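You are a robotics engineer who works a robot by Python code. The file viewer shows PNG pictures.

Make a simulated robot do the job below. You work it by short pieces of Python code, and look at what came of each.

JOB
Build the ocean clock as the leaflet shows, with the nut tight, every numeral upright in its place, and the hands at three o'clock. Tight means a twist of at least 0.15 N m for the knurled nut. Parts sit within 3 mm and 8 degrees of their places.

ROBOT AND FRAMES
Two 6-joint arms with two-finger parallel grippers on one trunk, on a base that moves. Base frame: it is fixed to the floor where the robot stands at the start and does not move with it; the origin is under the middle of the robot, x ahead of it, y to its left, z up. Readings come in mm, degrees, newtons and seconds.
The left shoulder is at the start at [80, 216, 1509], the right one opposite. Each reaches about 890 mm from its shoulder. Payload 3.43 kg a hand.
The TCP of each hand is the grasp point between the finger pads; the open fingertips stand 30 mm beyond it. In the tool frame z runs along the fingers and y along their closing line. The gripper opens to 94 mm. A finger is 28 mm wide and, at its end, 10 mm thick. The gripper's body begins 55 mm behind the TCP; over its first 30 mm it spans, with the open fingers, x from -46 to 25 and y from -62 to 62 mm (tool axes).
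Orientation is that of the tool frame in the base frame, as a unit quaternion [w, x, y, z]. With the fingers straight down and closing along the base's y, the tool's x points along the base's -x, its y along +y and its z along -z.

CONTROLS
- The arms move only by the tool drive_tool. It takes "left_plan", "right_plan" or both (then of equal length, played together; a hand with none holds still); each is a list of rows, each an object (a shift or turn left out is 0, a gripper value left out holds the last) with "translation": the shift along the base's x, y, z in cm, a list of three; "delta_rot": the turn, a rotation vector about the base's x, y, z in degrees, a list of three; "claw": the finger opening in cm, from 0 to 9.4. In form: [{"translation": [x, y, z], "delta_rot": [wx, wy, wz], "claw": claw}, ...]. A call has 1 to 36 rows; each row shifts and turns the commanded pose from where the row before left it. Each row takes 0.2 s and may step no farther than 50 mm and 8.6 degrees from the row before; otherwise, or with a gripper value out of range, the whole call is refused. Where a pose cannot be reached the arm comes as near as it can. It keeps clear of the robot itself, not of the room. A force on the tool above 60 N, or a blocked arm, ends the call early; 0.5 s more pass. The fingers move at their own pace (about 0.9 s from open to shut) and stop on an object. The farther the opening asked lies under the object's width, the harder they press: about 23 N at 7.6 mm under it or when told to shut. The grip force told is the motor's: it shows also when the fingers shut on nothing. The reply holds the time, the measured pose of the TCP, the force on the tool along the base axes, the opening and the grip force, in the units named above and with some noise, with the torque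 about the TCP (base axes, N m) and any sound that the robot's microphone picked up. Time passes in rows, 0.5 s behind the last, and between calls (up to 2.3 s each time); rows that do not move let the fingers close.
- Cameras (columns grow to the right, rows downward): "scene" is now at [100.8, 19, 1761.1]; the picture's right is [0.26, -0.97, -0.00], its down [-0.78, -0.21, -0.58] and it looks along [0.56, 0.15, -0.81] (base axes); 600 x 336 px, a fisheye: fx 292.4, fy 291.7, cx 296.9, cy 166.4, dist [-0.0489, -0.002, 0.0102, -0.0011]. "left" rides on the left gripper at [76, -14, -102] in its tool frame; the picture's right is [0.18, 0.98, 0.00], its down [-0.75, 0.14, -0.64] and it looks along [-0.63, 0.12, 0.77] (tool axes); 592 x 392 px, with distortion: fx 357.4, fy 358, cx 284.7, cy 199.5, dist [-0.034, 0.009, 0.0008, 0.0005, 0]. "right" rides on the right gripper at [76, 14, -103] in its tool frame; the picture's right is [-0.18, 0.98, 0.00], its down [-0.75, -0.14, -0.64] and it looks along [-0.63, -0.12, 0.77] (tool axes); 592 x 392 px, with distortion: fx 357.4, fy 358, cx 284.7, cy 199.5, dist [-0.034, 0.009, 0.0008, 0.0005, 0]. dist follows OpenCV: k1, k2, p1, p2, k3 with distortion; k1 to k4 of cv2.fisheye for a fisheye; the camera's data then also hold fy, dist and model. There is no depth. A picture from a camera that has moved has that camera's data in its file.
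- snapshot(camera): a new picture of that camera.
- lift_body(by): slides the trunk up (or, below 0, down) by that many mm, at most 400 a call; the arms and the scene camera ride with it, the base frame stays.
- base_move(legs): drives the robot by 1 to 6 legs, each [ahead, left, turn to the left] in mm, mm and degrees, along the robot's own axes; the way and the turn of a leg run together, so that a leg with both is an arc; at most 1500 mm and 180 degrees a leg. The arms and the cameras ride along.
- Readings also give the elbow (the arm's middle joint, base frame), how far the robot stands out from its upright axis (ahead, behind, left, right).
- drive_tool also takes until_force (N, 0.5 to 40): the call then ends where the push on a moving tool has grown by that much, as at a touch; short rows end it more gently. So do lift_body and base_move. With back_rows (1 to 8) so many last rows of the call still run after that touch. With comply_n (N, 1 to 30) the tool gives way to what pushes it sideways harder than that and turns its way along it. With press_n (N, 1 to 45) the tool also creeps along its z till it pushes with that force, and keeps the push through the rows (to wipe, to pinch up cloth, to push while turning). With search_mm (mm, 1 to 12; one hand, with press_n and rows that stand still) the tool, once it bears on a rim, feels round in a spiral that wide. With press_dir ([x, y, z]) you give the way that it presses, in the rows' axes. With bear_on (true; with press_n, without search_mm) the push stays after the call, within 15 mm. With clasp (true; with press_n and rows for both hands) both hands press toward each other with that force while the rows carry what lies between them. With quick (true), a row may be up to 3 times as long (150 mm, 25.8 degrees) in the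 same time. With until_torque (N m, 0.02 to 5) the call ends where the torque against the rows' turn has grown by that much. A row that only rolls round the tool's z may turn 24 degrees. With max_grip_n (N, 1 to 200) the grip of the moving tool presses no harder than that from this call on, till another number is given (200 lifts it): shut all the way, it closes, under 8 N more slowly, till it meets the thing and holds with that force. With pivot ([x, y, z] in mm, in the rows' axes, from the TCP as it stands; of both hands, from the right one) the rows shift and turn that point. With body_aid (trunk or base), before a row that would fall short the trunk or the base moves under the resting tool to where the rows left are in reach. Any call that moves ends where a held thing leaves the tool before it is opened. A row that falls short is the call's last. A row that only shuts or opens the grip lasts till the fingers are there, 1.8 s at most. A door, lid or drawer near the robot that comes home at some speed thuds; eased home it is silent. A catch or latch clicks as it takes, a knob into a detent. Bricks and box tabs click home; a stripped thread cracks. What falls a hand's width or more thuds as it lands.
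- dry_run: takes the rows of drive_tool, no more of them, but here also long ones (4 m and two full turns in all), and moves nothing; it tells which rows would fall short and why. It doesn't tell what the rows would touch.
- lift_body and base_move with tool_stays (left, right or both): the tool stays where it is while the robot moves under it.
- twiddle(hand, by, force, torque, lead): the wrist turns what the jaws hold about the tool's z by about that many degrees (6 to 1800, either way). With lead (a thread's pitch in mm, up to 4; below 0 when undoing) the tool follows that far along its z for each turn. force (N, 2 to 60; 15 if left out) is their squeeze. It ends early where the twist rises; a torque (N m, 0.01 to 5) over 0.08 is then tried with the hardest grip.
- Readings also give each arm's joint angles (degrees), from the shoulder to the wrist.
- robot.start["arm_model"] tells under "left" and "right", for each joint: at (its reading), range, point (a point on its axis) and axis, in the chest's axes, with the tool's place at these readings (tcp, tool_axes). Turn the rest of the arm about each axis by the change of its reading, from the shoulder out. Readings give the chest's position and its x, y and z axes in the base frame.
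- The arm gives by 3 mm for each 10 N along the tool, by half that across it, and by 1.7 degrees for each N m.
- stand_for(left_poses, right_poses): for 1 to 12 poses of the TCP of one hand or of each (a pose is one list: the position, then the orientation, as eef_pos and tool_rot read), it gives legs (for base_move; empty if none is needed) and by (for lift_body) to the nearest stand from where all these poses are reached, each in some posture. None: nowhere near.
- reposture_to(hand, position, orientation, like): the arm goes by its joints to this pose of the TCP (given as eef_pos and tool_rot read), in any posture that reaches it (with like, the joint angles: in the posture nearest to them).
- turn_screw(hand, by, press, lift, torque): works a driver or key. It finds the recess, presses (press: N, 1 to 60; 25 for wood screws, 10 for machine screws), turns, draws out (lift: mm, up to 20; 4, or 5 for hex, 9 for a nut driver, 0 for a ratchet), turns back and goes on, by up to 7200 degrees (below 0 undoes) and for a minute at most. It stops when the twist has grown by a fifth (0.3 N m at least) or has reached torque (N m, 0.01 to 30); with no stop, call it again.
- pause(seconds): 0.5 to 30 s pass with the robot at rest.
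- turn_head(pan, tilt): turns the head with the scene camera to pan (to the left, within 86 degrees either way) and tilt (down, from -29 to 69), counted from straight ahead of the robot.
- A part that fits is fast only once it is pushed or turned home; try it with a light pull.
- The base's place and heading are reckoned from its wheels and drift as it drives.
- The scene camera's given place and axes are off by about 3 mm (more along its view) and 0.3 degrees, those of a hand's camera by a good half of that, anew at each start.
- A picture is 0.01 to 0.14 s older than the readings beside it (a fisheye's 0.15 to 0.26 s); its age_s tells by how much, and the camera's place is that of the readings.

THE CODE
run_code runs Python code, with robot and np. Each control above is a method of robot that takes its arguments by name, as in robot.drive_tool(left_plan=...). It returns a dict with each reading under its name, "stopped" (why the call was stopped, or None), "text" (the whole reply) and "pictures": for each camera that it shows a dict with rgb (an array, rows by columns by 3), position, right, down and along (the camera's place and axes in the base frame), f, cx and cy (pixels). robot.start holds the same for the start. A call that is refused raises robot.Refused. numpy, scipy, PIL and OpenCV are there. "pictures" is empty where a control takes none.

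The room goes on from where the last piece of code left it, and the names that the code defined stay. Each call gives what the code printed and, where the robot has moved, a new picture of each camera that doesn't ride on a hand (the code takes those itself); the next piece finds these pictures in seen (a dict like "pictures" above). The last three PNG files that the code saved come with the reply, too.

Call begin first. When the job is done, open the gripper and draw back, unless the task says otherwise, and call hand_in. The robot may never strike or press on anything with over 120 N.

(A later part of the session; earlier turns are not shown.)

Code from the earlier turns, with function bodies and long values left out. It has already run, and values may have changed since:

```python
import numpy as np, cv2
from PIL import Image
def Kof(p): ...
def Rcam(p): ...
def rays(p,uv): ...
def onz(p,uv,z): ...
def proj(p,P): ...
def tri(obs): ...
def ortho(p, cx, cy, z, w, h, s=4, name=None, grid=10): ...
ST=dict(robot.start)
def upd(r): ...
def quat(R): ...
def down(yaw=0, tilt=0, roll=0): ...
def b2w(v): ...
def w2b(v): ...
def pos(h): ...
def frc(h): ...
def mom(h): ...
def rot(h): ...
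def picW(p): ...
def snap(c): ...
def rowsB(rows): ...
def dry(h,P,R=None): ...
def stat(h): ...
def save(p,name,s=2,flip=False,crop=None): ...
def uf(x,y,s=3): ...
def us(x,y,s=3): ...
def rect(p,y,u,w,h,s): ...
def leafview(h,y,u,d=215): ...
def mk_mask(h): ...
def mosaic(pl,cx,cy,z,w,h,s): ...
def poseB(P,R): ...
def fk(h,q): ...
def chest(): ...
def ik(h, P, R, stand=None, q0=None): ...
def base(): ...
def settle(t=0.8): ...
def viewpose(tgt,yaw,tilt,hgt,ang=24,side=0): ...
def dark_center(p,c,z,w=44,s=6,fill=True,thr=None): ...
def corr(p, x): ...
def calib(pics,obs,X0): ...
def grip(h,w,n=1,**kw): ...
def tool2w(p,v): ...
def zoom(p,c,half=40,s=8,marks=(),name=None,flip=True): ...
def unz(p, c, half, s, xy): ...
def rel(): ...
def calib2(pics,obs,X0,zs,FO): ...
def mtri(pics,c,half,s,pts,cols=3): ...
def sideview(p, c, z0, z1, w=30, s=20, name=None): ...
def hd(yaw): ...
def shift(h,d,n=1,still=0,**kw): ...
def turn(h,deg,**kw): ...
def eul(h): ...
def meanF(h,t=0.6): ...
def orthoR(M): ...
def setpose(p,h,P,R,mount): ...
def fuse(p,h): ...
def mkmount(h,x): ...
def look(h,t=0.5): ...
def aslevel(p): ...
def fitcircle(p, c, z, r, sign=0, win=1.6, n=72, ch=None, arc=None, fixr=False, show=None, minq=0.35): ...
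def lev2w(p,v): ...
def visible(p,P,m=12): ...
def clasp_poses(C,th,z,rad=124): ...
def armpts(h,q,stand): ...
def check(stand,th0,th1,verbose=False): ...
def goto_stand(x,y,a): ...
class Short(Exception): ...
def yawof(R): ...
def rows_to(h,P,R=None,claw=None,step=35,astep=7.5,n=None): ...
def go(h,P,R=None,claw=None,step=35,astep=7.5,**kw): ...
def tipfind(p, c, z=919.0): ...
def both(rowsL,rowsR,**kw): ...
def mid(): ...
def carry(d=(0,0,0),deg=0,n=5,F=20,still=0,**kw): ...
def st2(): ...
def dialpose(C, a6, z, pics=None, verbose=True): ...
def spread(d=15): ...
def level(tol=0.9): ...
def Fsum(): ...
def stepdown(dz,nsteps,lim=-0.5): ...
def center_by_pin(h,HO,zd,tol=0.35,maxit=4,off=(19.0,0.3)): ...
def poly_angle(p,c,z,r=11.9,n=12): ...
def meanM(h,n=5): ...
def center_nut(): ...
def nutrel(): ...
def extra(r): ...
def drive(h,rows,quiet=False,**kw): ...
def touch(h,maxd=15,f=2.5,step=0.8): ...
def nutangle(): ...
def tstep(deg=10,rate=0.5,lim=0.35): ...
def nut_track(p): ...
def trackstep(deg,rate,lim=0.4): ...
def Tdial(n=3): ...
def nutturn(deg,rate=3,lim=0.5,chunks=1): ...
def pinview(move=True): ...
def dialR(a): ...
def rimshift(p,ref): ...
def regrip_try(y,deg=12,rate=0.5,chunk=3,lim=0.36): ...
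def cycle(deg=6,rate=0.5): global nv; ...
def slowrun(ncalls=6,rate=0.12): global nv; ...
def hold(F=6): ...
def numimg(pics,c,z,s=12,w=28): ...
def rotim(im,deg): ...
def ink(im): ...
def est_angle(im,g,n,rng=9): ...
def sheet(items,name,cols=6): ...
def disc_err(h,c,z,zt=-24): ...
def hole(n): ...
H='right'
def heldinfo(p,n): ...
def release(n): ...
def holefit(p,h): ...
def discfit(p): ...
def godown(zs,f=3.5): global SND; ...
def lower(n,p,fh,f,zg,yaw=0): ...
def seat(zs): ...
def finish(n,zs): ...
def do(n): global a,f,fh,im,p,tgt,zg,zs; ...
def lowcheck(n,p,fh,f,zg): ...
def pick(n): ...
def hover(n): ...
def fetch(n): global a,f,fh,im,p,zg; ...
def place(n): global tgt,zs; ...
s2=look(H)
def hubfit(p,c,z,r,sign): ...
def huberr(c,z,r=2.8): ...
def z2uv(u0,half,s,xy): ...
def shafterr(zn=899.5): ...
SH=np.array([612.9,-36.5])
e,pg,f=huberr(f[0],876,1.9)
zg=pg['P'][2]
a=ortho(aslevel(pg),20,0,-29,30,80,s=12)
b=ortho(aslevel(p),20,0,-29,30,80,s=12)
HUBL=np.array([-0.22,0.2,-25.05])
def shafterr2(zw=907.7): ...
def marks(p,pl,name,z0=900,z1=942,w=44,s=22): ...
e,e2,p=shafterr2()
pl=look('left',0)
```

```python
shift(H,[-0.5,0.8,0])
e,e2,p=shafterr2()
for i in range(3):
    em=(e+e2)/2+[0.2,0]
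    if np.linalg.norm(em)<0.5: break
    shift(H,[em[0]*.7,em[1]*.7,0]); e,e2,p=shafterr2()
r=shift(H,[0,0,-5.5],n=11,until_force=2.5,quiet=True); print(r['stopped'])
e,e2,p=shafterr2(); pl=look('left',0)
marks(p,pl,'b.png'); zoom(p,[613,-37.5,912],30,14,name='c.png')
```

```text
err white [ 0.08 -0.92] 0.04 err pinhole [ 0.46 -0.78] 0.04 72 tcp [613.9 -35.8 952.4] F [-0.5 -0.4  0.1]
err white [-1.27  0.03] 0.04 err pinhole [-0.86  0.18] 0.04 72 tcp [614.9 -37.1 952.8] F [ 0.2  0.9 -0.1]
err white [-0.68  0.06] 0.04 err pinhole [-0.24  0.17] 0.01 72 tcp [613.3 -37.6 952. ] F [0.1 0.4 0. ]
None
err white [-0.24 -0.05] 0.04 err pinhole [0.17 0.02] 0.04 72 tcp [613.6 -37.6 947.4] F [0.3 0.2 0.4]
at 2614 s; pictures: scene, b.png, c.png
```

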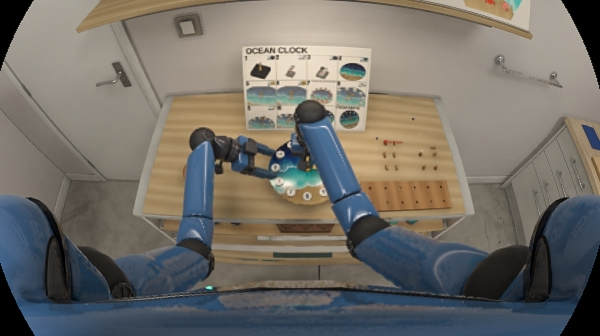

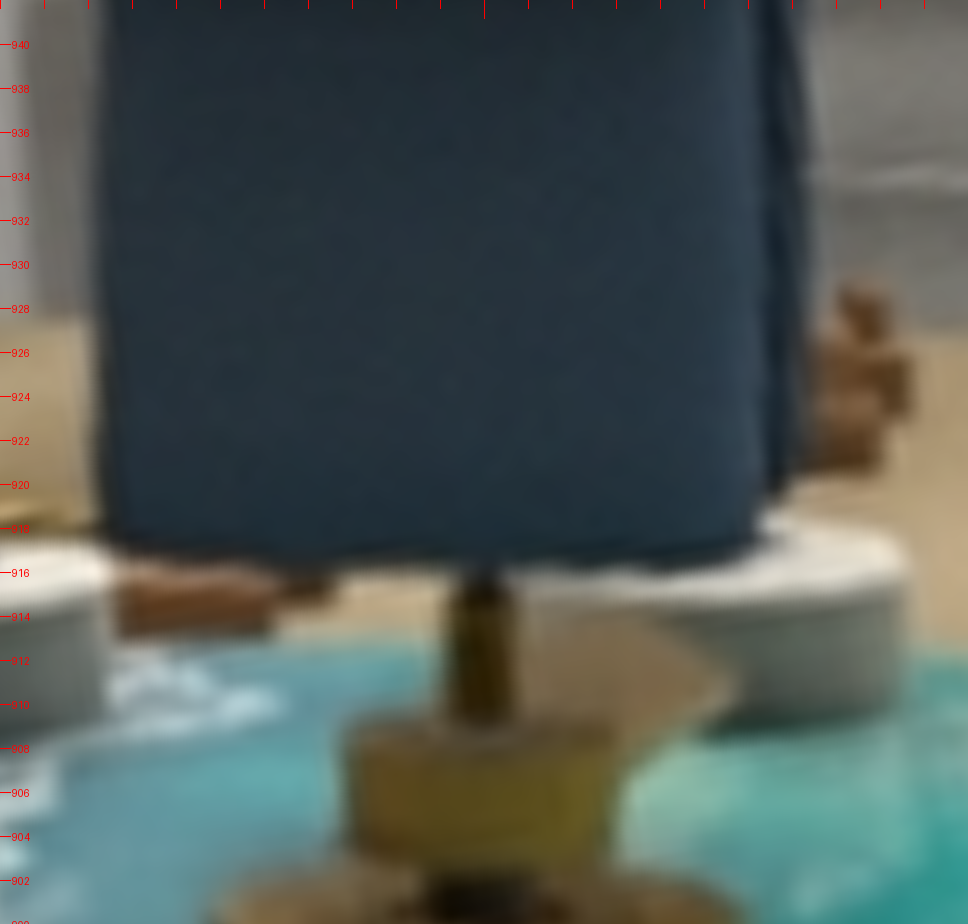

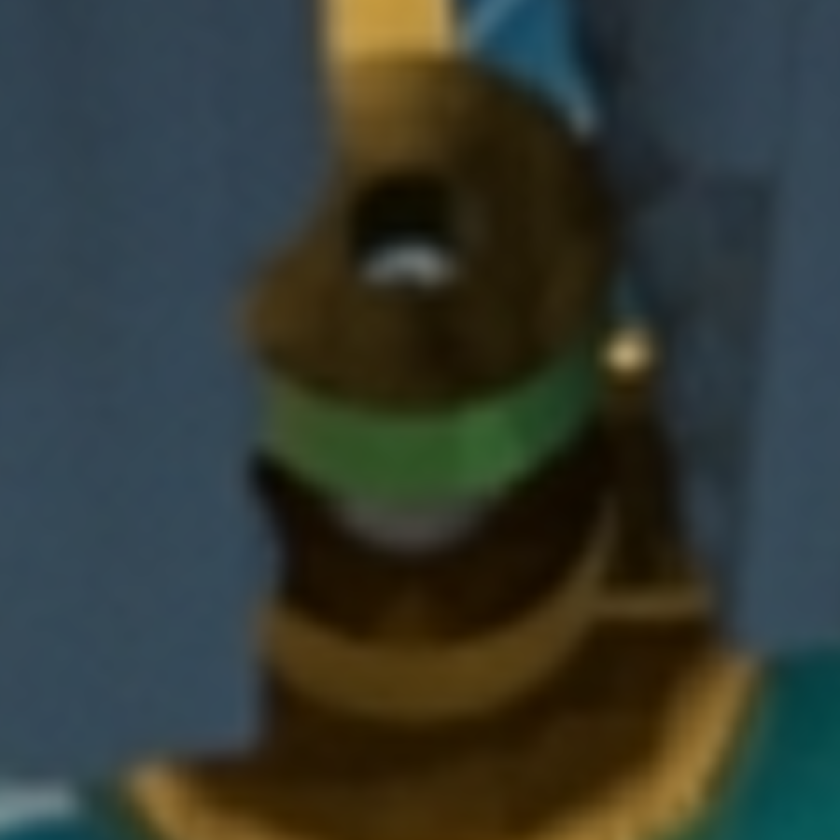

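```python
r=shift(H,[0,0,-10],n=22,until_force=4,quiet=True); print(r['stopped']); stat(H)
print(meanF(H))
p=look(H); pl=look('left',0)
marks(p,pl,'b.png'); zoom(p,[613,-37.5,912],30,14,name='c.png')
```

```text
! heard: snap
stopped in row 20 (right hand): the force on the tool changed by as much as was asked; the commanded pose now lies on the row's line, as far along as the tool got
right pos [612.2 -37.6 939.1] eul [ 0.3  0.2 -0.2] F [0.2 0.3 1.7] M [-0.02  0.01  0.01] w 12.2 gf 10.4 j [-21.8, 23.2, 0.0, 77.3, -0.1, -100.7, 22.1] t 2618.2
[-0.80073786 -0.64716217  2.3       ]
at 2619 s; pictures: scene, b.png, c.png
```

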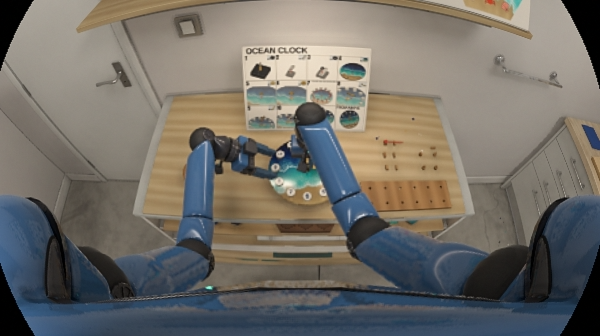

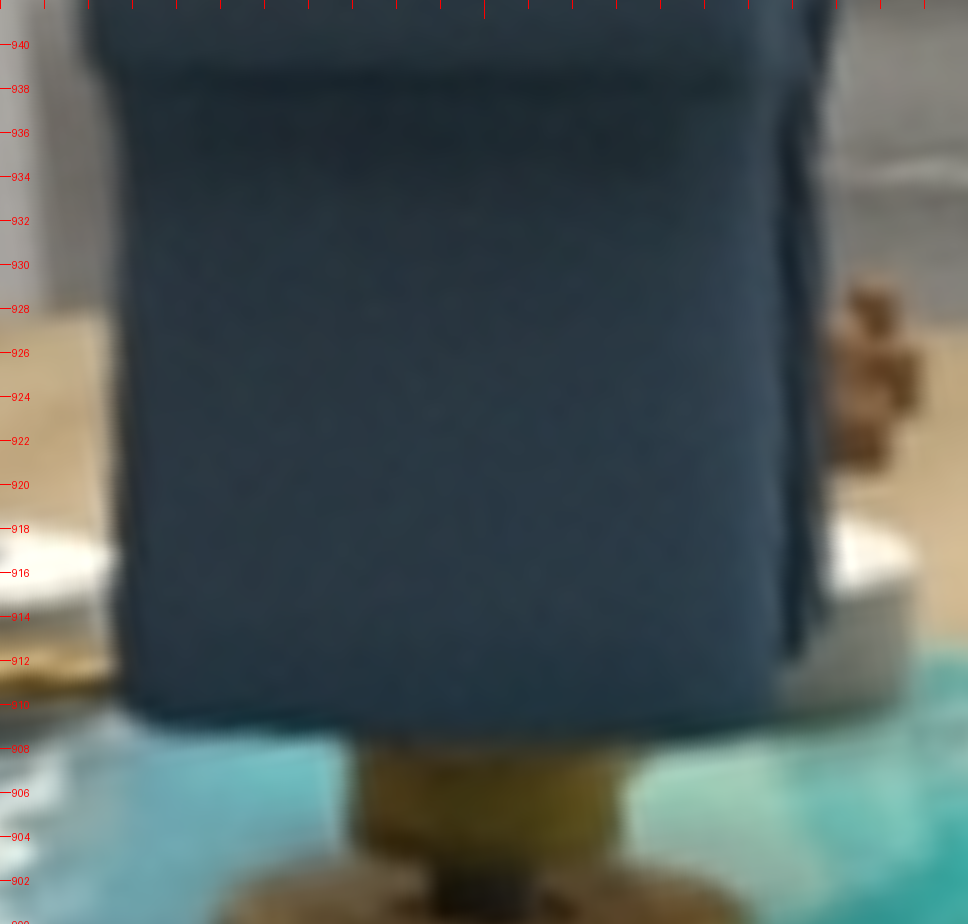

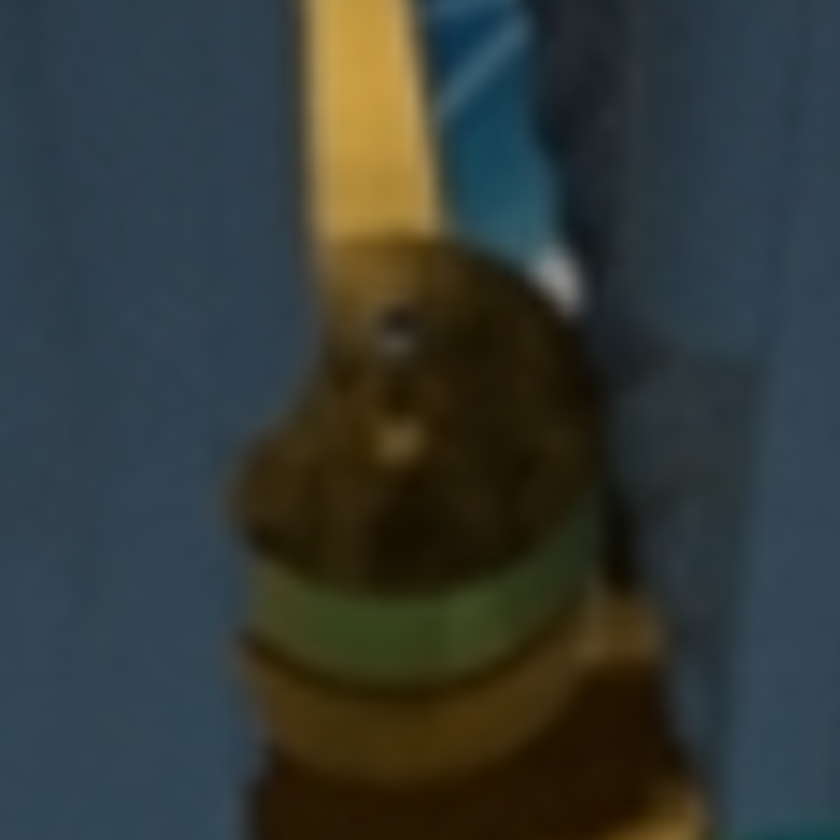

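```python
z0=pos(H)[2]
for i in range(9):
    shift(H,[0,0,0.55]); F=meanF(H)
    if F[2]<-1.4: break
print('pulled',F.round(1),round(pos(H)[2]-z0,1))
assert F[2]<-1.4
shift(H,[0,0,-0.5]); grip(H,26); stat(H)
r=shift(H,[0,0,20],n=8,until_force=3); print(r['stopped'])
go(H,[620,-37,972],down(0),claw=60,step=10)
p=look(H); pl=look('left',0)
ortho(p,655,-60,911,130,150,s=6,name='a.png'); sideview(pl,[613,-37.5],888,932,w=70,s=15,name='b.png')
```

```text
! heard: pop
pulled [-1.  -0.3 -0.1] 5.1
Traceback (most recent call last):
  File "code177", line 6, in <module>
    assert F[2]<-1.4
           ^^^^^^^^^
AssertionError
at 2628 s; pictures: scene
```

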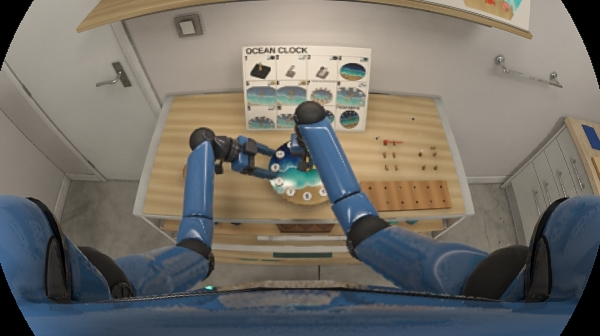

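```python
stat(H)
e,e2,p=shafterr2(); pl=look('left',0)
marks(p,pl,'b.png',z0=890,z1=932); zoom(p,[613,-37.5,912],30,14,name='c.png'); save(p,'a.png',flip=True)
```

```text
right pos [612.4 -36.9 944.2] eul [ 0.3  0.3 -0.2] F [-1.  -0.3 -0.1] M [-0.04  0.05 -0.02] w 12.2 gf 10.1 j [-21.8, 23.4, 0.0, 77.8, 0.0, -101.4, 22.1] t 2628.2
err white [-0.58 -0.35] 0.17 err pinhole [ 0.35 -0.03] 0.04 72 tcp [612.6 -37.3 944.1] F [-1.7 -0.6  0.1]
at 2629 s; pictures: scene, b.png, c.png, a.png
```

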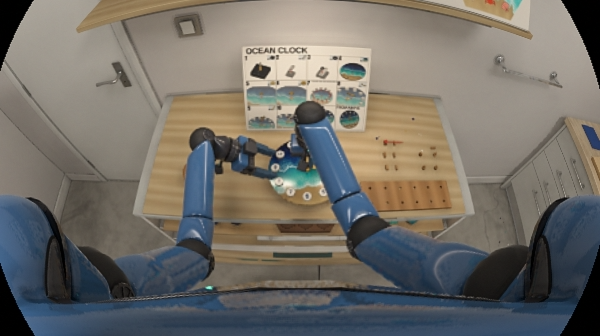

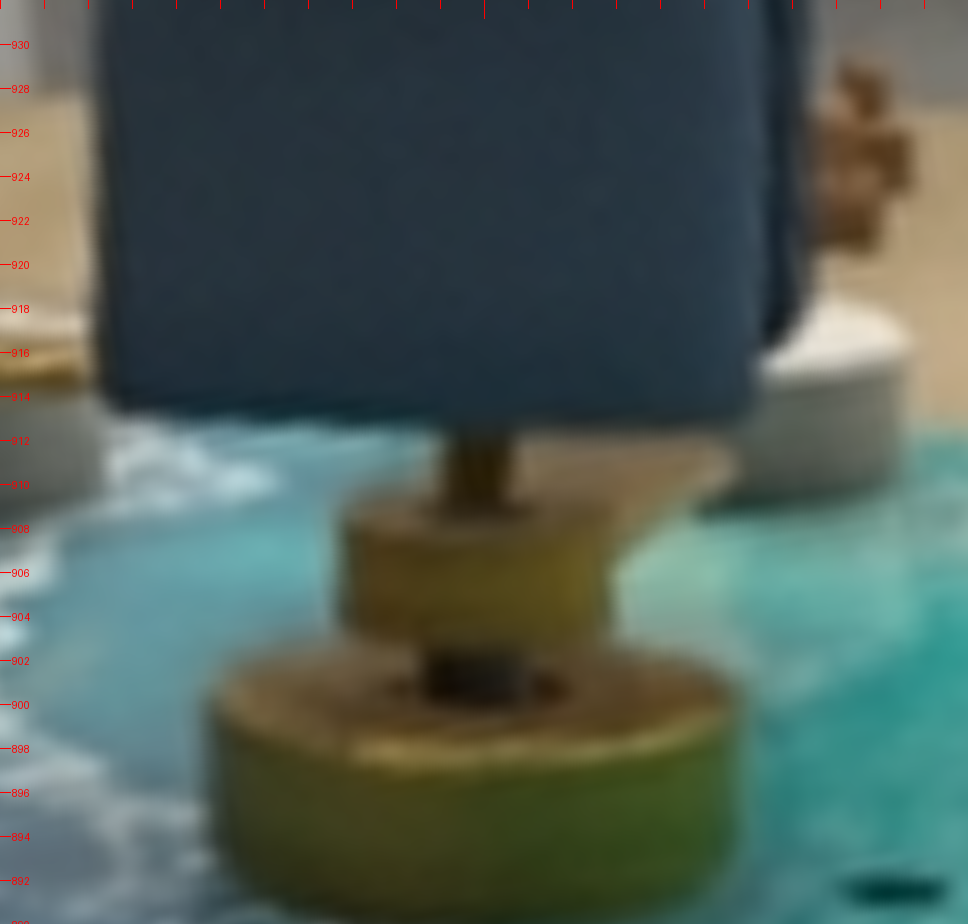

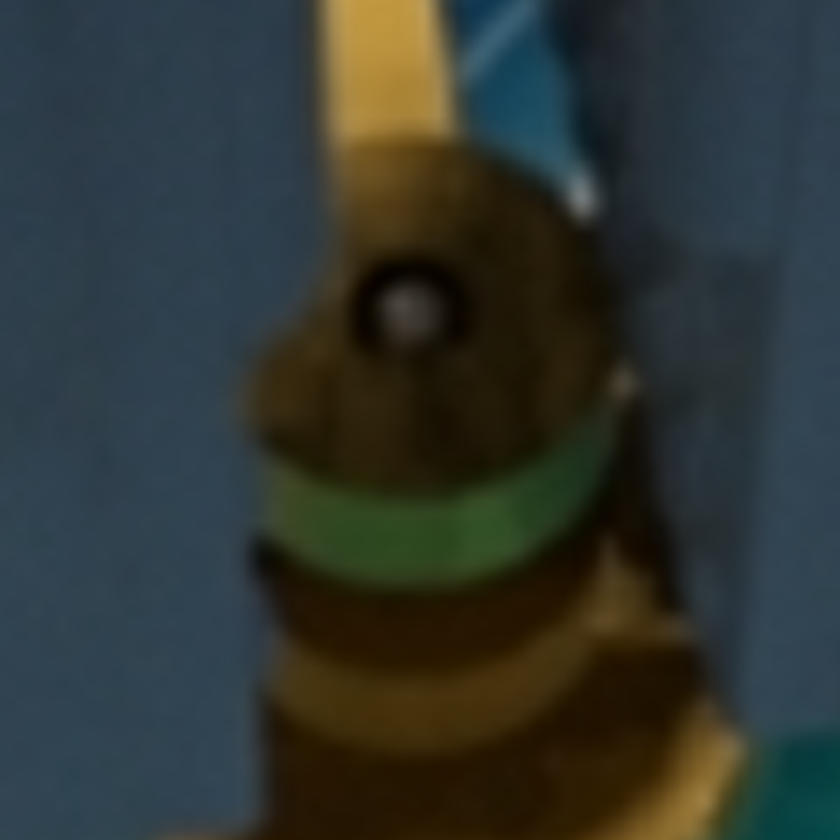

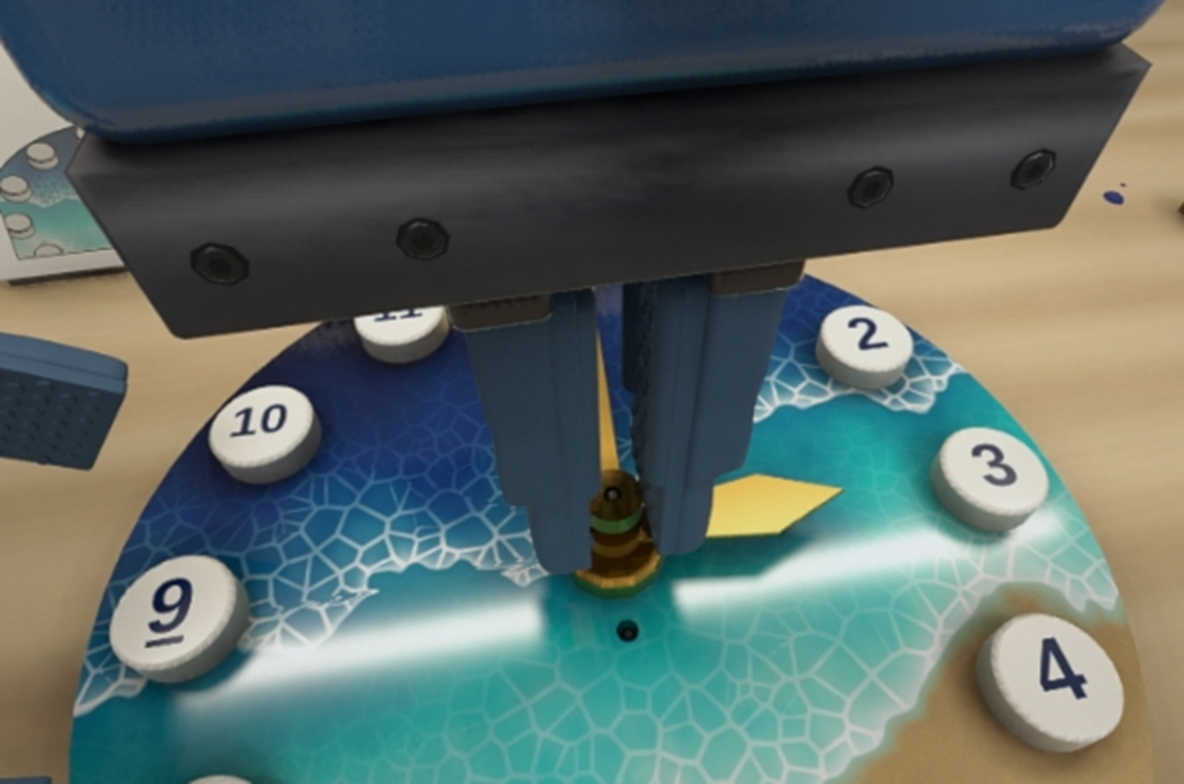

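```python
r=shift(H,[-0.15,-0.05,-7.5],n=17,until_force=4.5,quiet=True); print(r['stopped']); stat(H)
snapd='snap' in r['text']; F=meanF(H); print(F,snapd)
if snapd:
    r=grip(H,26); stat(H)
    r=shift(H,[0,0,20],n=8,until_force=3); print(r['stopped'])
    go(H,[620,-37,972],down(0),claw=60,step=10)
p=look(H); pl=look('left',0)
ortho(p,655,-60,911,130,150,s=6,name='a.png'); sideview(pl,[613,-37.5],888,932,w=70,s=15,name='b.png')
```

```text
None
right pos [612.9 -36.7 938.7] eul [ 0.3  0.2 -0.2] F [0.2 0.7 2.3] M [0.03 0.04 0.03] w 12.2 gf 10.3 j [-21.8, 23.3, 0.0, 76.9, 0.0, -100.4, 22.1] t 2632.2
[ 0.05152467 -1.20720554  3.2       ] False
at 2633 s; pictures: scene, a.png, b.png
```

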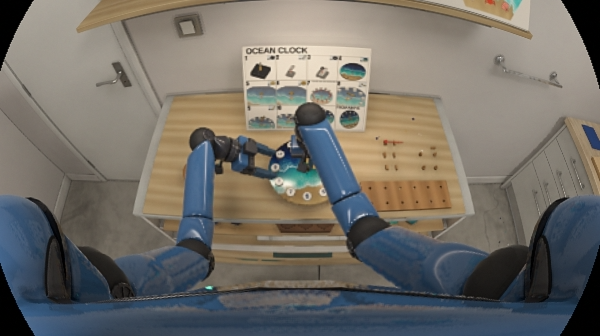

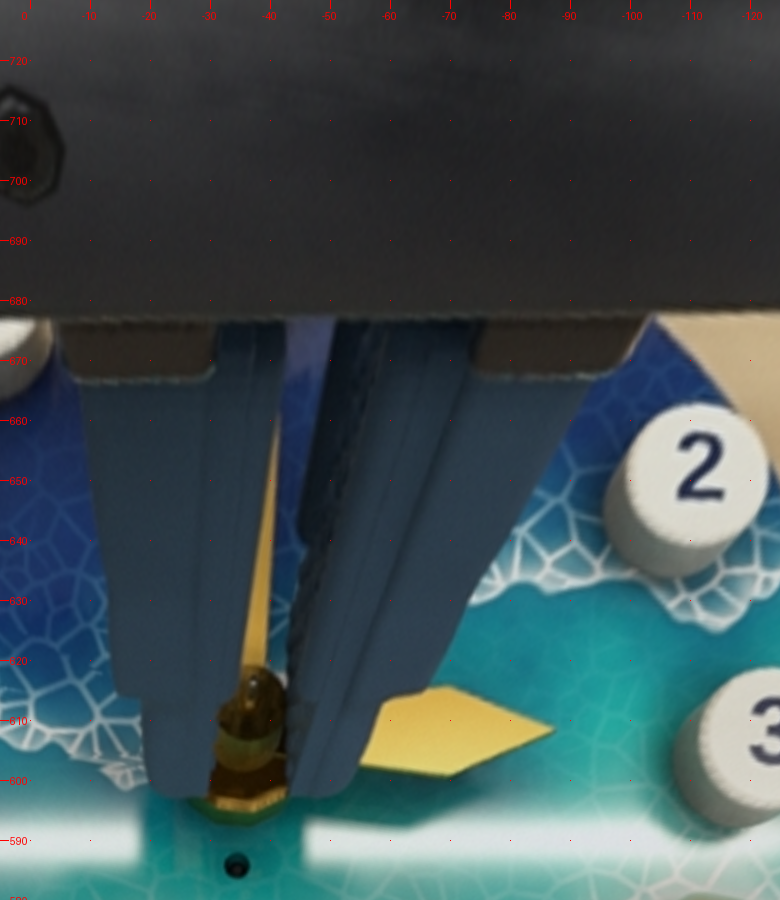

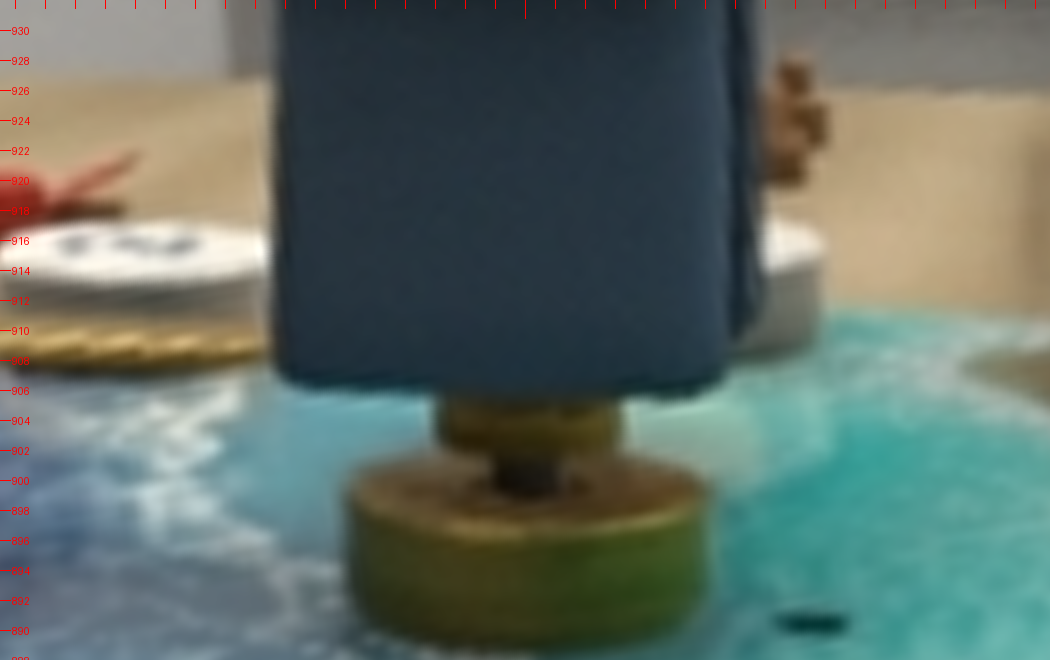

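```python
snapd=False
for i in range(4):
    r=shift(H,[0,0,-0.5]); snapd|='snap' in r['text']
    r=settle(0.6); snapd|='snap' in r['text']; extra(r); F=frc(H); print(F.round(1),pos(H).round(1),snapd)
    if snapd or F[2]>7: break
p=look(H); pl=look('left',0)
marks(p,pl,'b.png',z0=890,z1=932); zoom(p,[613,-37.5,912],30,14,name='c.png')
```

```text
[-0.7 -0.5  2.4] [612.8 -36.7 938.6] False
[0.1 1.7 4.9] [612.7 -36.8 938.6] False
[-1.2  1.7  5.3] [612.7 -36.8 938.6] False
[-0.9 -0.4  6.8] [612.9 -36.8 938.2] False
at 2638 s; pictures: scene, b.png, c.png
```

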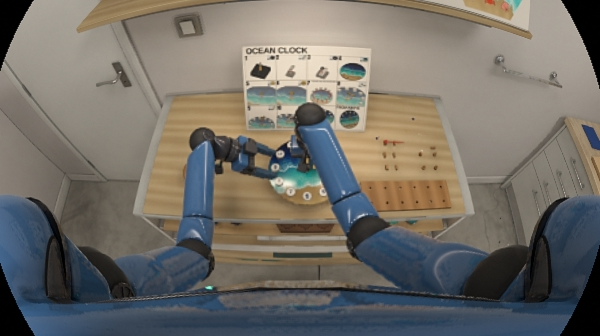

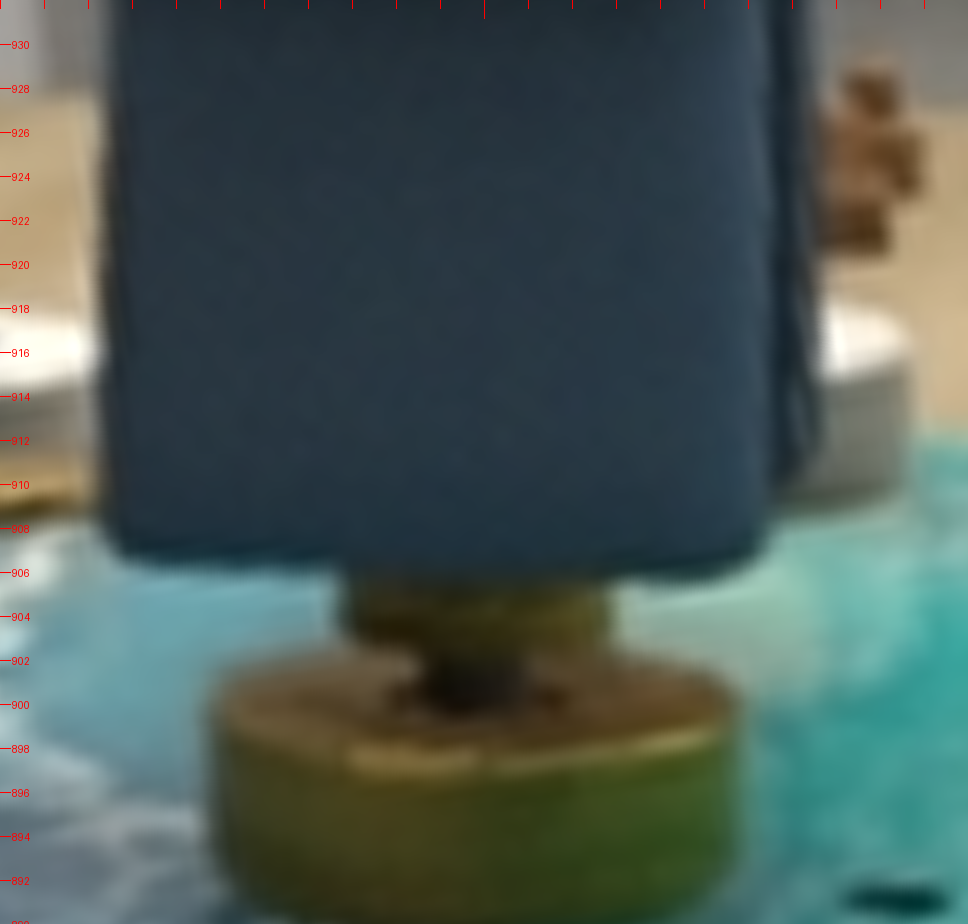

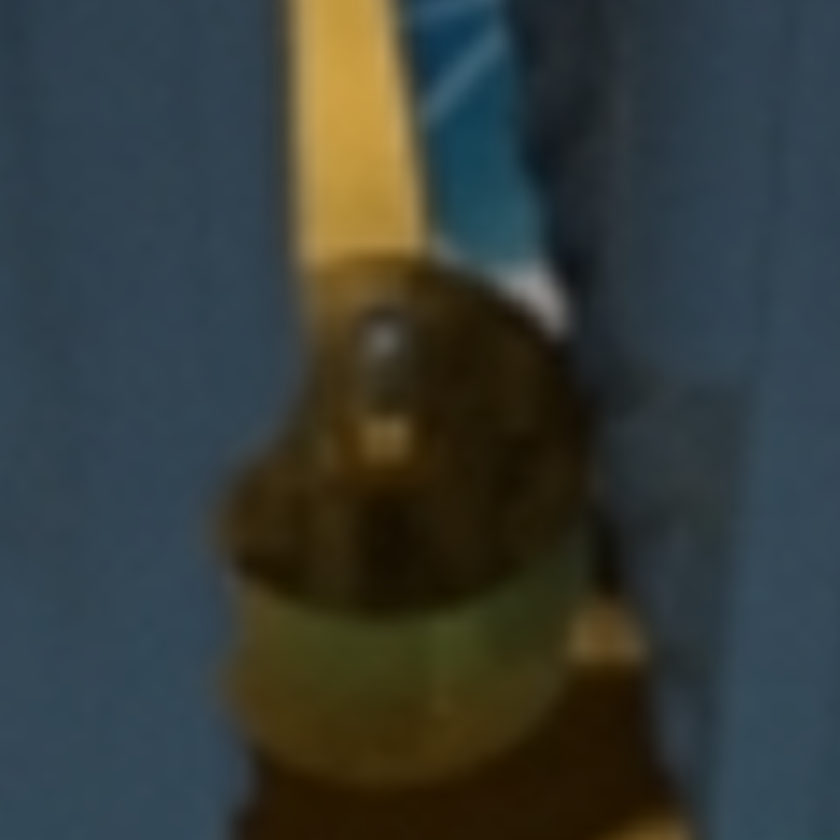

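```python
for i in range(3):
    r=shift(H,[0,0,1.2]); r=settle(0.6); extra(r); print(frc(H).round(1),pos(H).round(1))
r=shift(H,[0,0,26],n=13,until_force=4); stat(H)
e,e2,p=shafterr2(); pl=look('left',0)
a=ortho(aslevel(pg),10,0,-27,30,50,s=16); b=ortho(aslevel(p),10,0,-27,30,50,s=16); Image.fromarray(np.hstack([a,b])).save('a.png')
sideview(pl,[613,-37.5],888,942,w=70,s=15,name='b.png')
```

```text
[-1.2  2.   3.6] [612.8 -36.8 938.2]
[-1.   0.3  1.1] [612.9 -36.8 938.2]
[ 0.   1.1 -0.2] [613.1 -36.6 938.9]
right pos [611.2 -36.9 965.6] eul [ 0.3  0.3 -0.2] F [-0.3 -0.5  0.2] M [-0.01 -0.02 -0.01] w 12.2 gf 10.0 j [-21.9, 23.6, 0.0, 81.3, 0.0, -105.1, 22.2] t 2643.9
err white [ 1.2  -0.68] 0.13 err pinhole [ 1.45 -0.64] 0.01 72 tcp [611.5 -37.1 965.4] F [-0.2 -0.6 -0.5]
at 2644 s; pictures: scene, a.png, b.png
```

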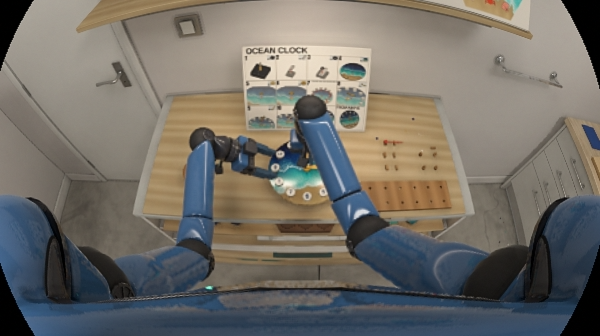

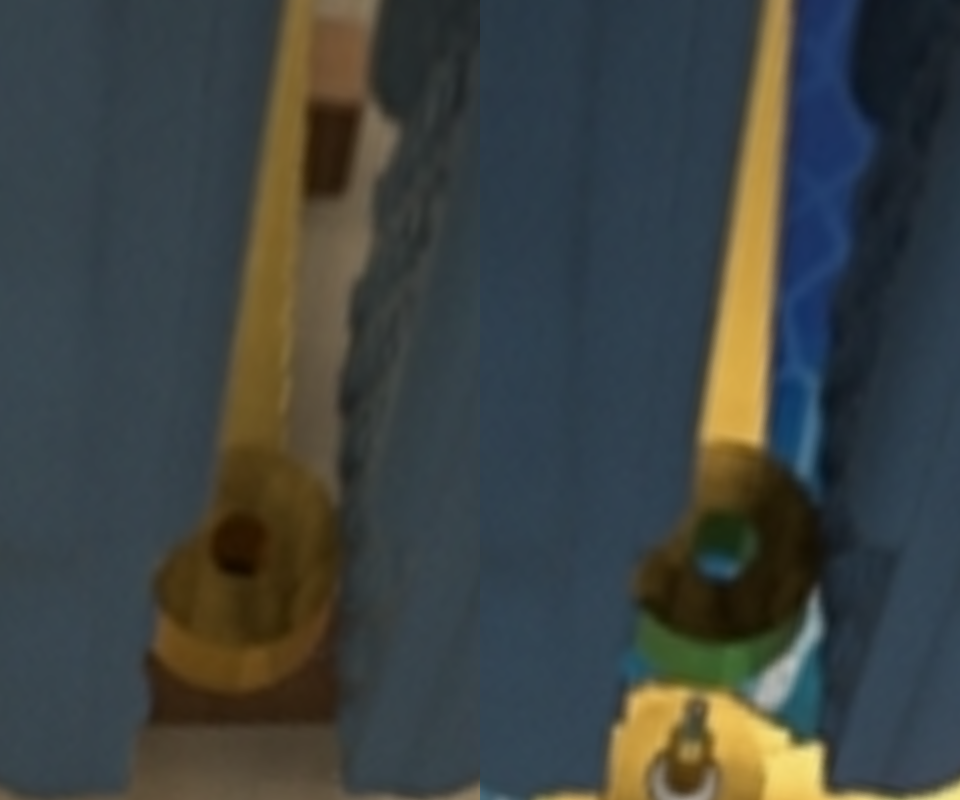

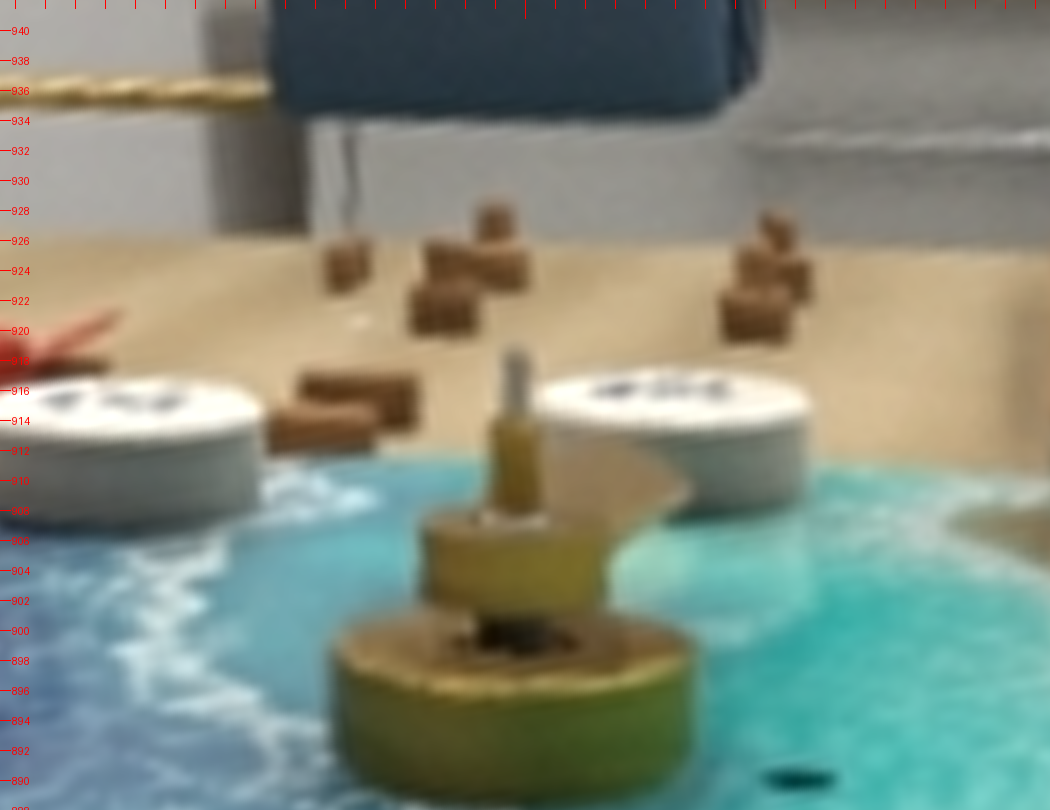

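```python
HUBL=np.array([-0.1,0.1,-24.95])
em=(e+e2)/2
shift(H,[em[0]*.8,em[1]*.8,952.3-pos(H)[2]],n=4,until_force=3)
e,e2,p=shafterr2()
for i in range(5):
    em=(e+e2)/2+[0.2,0]
    if np.linalg.norm(em)<0.5: break
    shift(H,[em[0]*.6,em[1]*.6,0]); e,e2,p=shafterr2()
r=shift(H,[0,0,-5.5],n=11,until_force=2.5,quiet=True); print(r['stopped'])
e,e2,p=shafterr2(); zoom(p,[613,-37.5,912],30,14,name='a.png')
if not r['stopped']:
    r=shift(H,[0,0,-10.5],n=23,until_force=4,quiet=True); print(r['stopped']); stat(H)
    snapd='snap' in r['text']; print(meanF(H),snapd)
p=look(H); pl=look('left',0)
marks(p,pl,'b.png',z0=890,z1=932); zoom(p,[613,-37.5,912],30,14,name='c.png')
```

```text
err white [-0.32  0.16] 0.05 err pinhole [0.03 0.27] 0.04 72 tcp [613.3 -36.5 951.7] F [ 0.1 -0.   0.4]
None
err white [-1.09 -0.04] 0.05 err pinhole [-0.72  0.1 ] 0.04 72 tcp [613.6 -37.  946. ] F [ 0.3 -0.1 -0.4]
  ! heard: snap
stopped in row 21 (right hand): the force on the tool changed by as much as was asked; the commanded pose now lies on the row's line, as far along as the tool got
right pos [612.6 -35.6 939.8] eul [ 0.3  0.3 -0.2] F [-1.3 -0.6  1.6] M [-0.01  0.03 -0.03] w 12.2 gf 10.2 j [-21.8, 23.3, 0.0, 77.0, 0.0, -100.5, 22.1] t 2653.8
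[-1.76538238 -0.36527396  2.9       ] True
at 2655 s; pictures: scene, a.png, b.png, c.png
```

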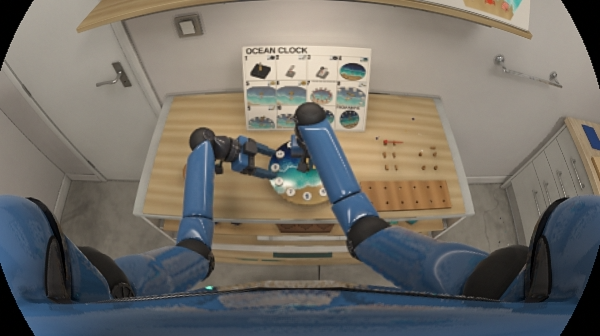

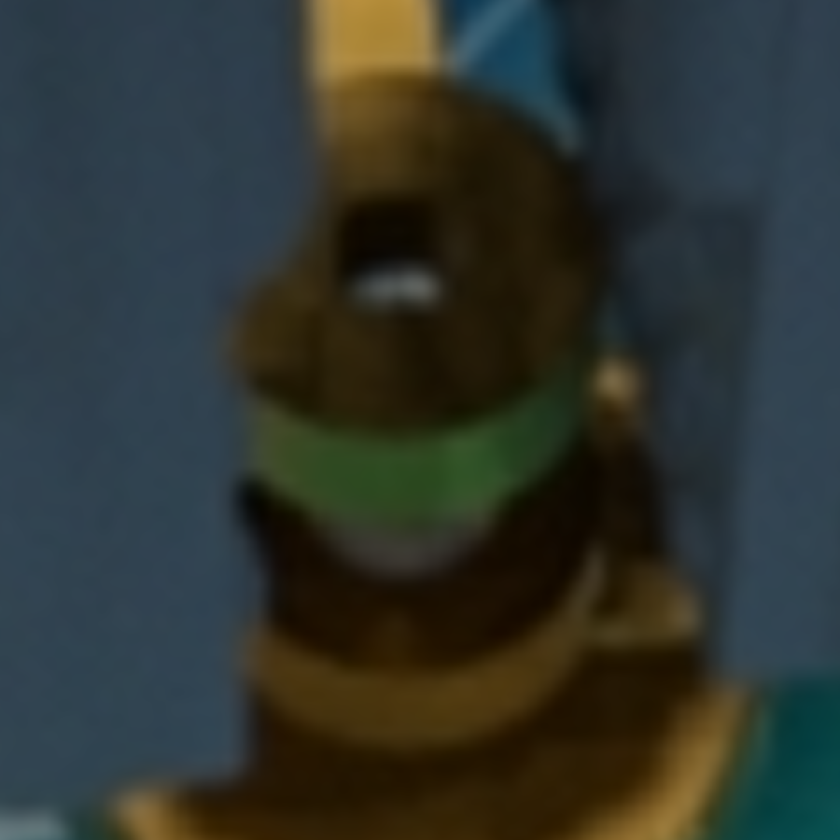

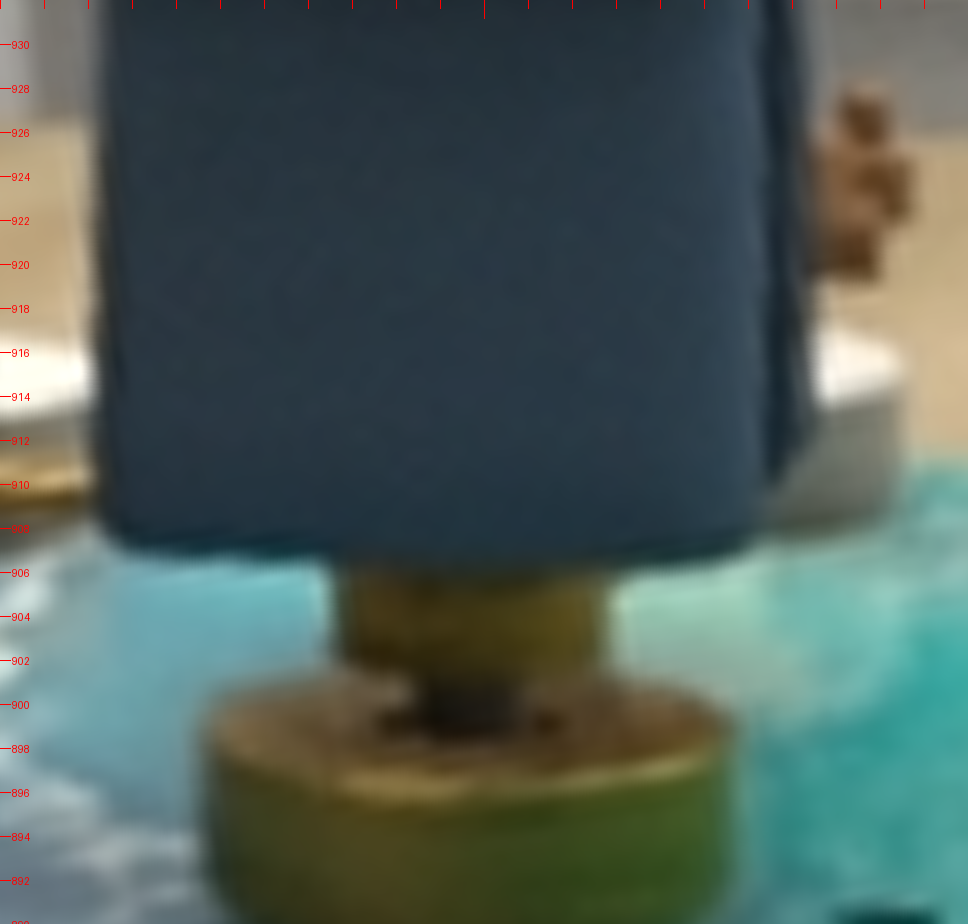

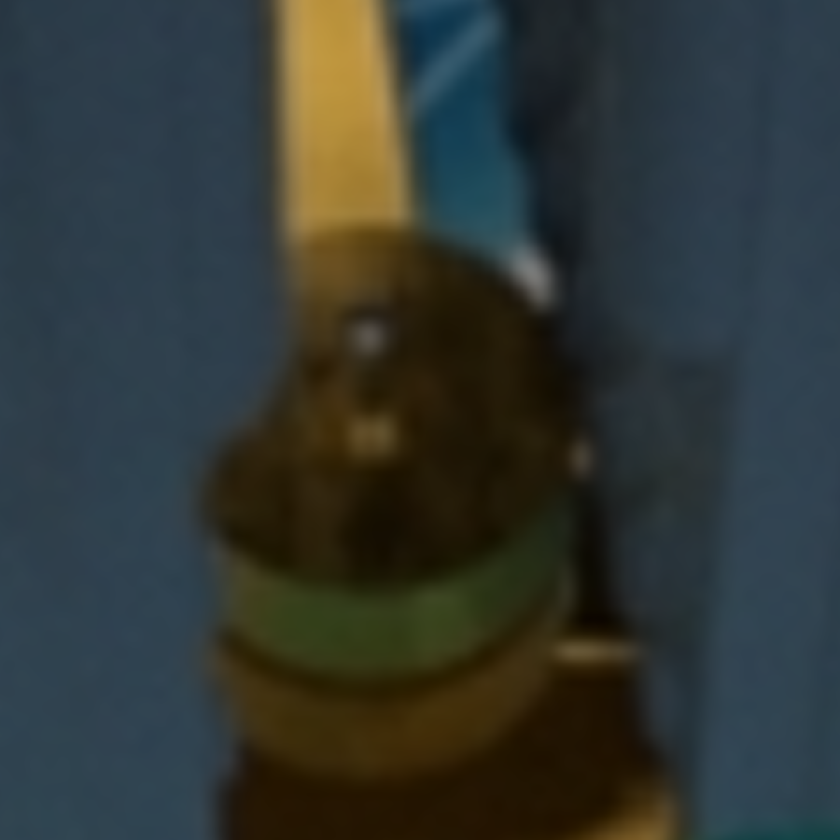

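```python
r=grip(H,26); stat(H)
r=shift(H,[0,0,20],n=8,until_force=3); print(r['stopped'])
go(H,[630,-37,975],down(0),claw=70,step=10)
p=look(H); pl=look('left',0)
ortho(p,660,-60,911,130,150,s=6,name='a.png'); sideview(pl,[613,-37.5],888,932,w=70,s=15,name='b.png')
```

```text
right pos [613.  -35.5 939.3] eul [ 0.3  0.3 -0.2] F [ 2.1 -0.4 -0.2] M [-0.01 -0.03  0.  ] w 26.3 gf 0.0 j [-21.8, 23.4, 0.0, 76.8, 0.0, -100.4, 22.1] t 2656.0
None
at 2659 s; pictures: scene, a.png, b.png
```

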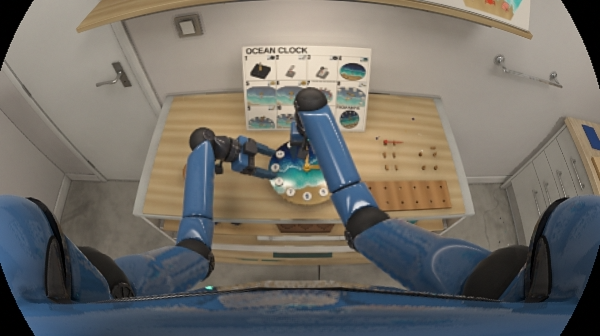

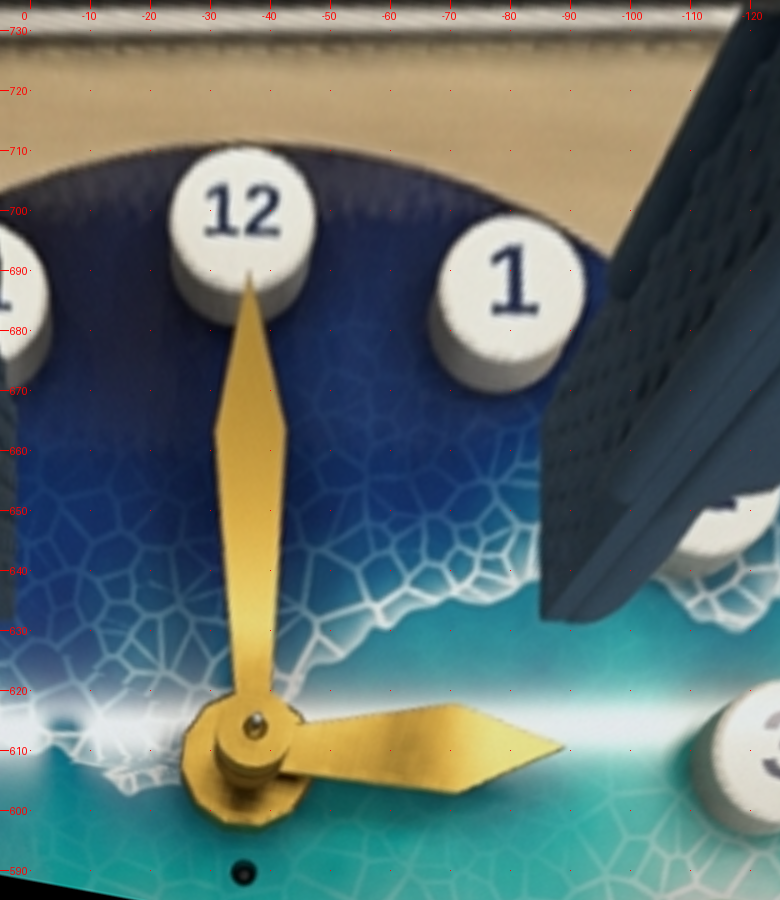

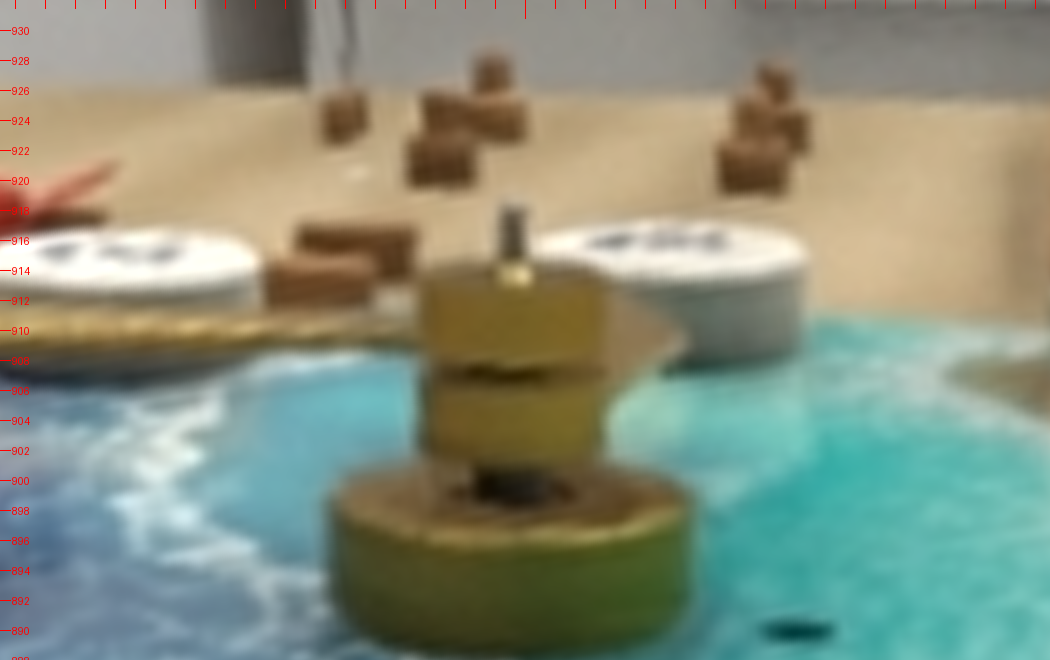

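```python
go(H,[630,-37,985],down(0),step=10)
go(H,[640,-170,990],down(0,25),claw=94,step=25)
go(H,[670,-175,985],down(0,48),step=20,until_force=4)
lf=look(H); stat(H); save(lf,'a.png',flip=True,s=2.5)
sideview(s2,[734,-317],858,892,w=40,s=24,name='b.png')
```

```text
right pos [ 668.5 -174.5  986.4] eul [  0.  -47.6   0.4] F [-0.  -1.1 -0.4] M [ 0.04 -0.04 -0.01] w 93.5 gf 0.1 j [-7.2, 2.0, 0.0, 102.5, -6.5, -57.2, 8.9] t 2663.9
at 2664 s; pictures: scene, a.png, b.png
```

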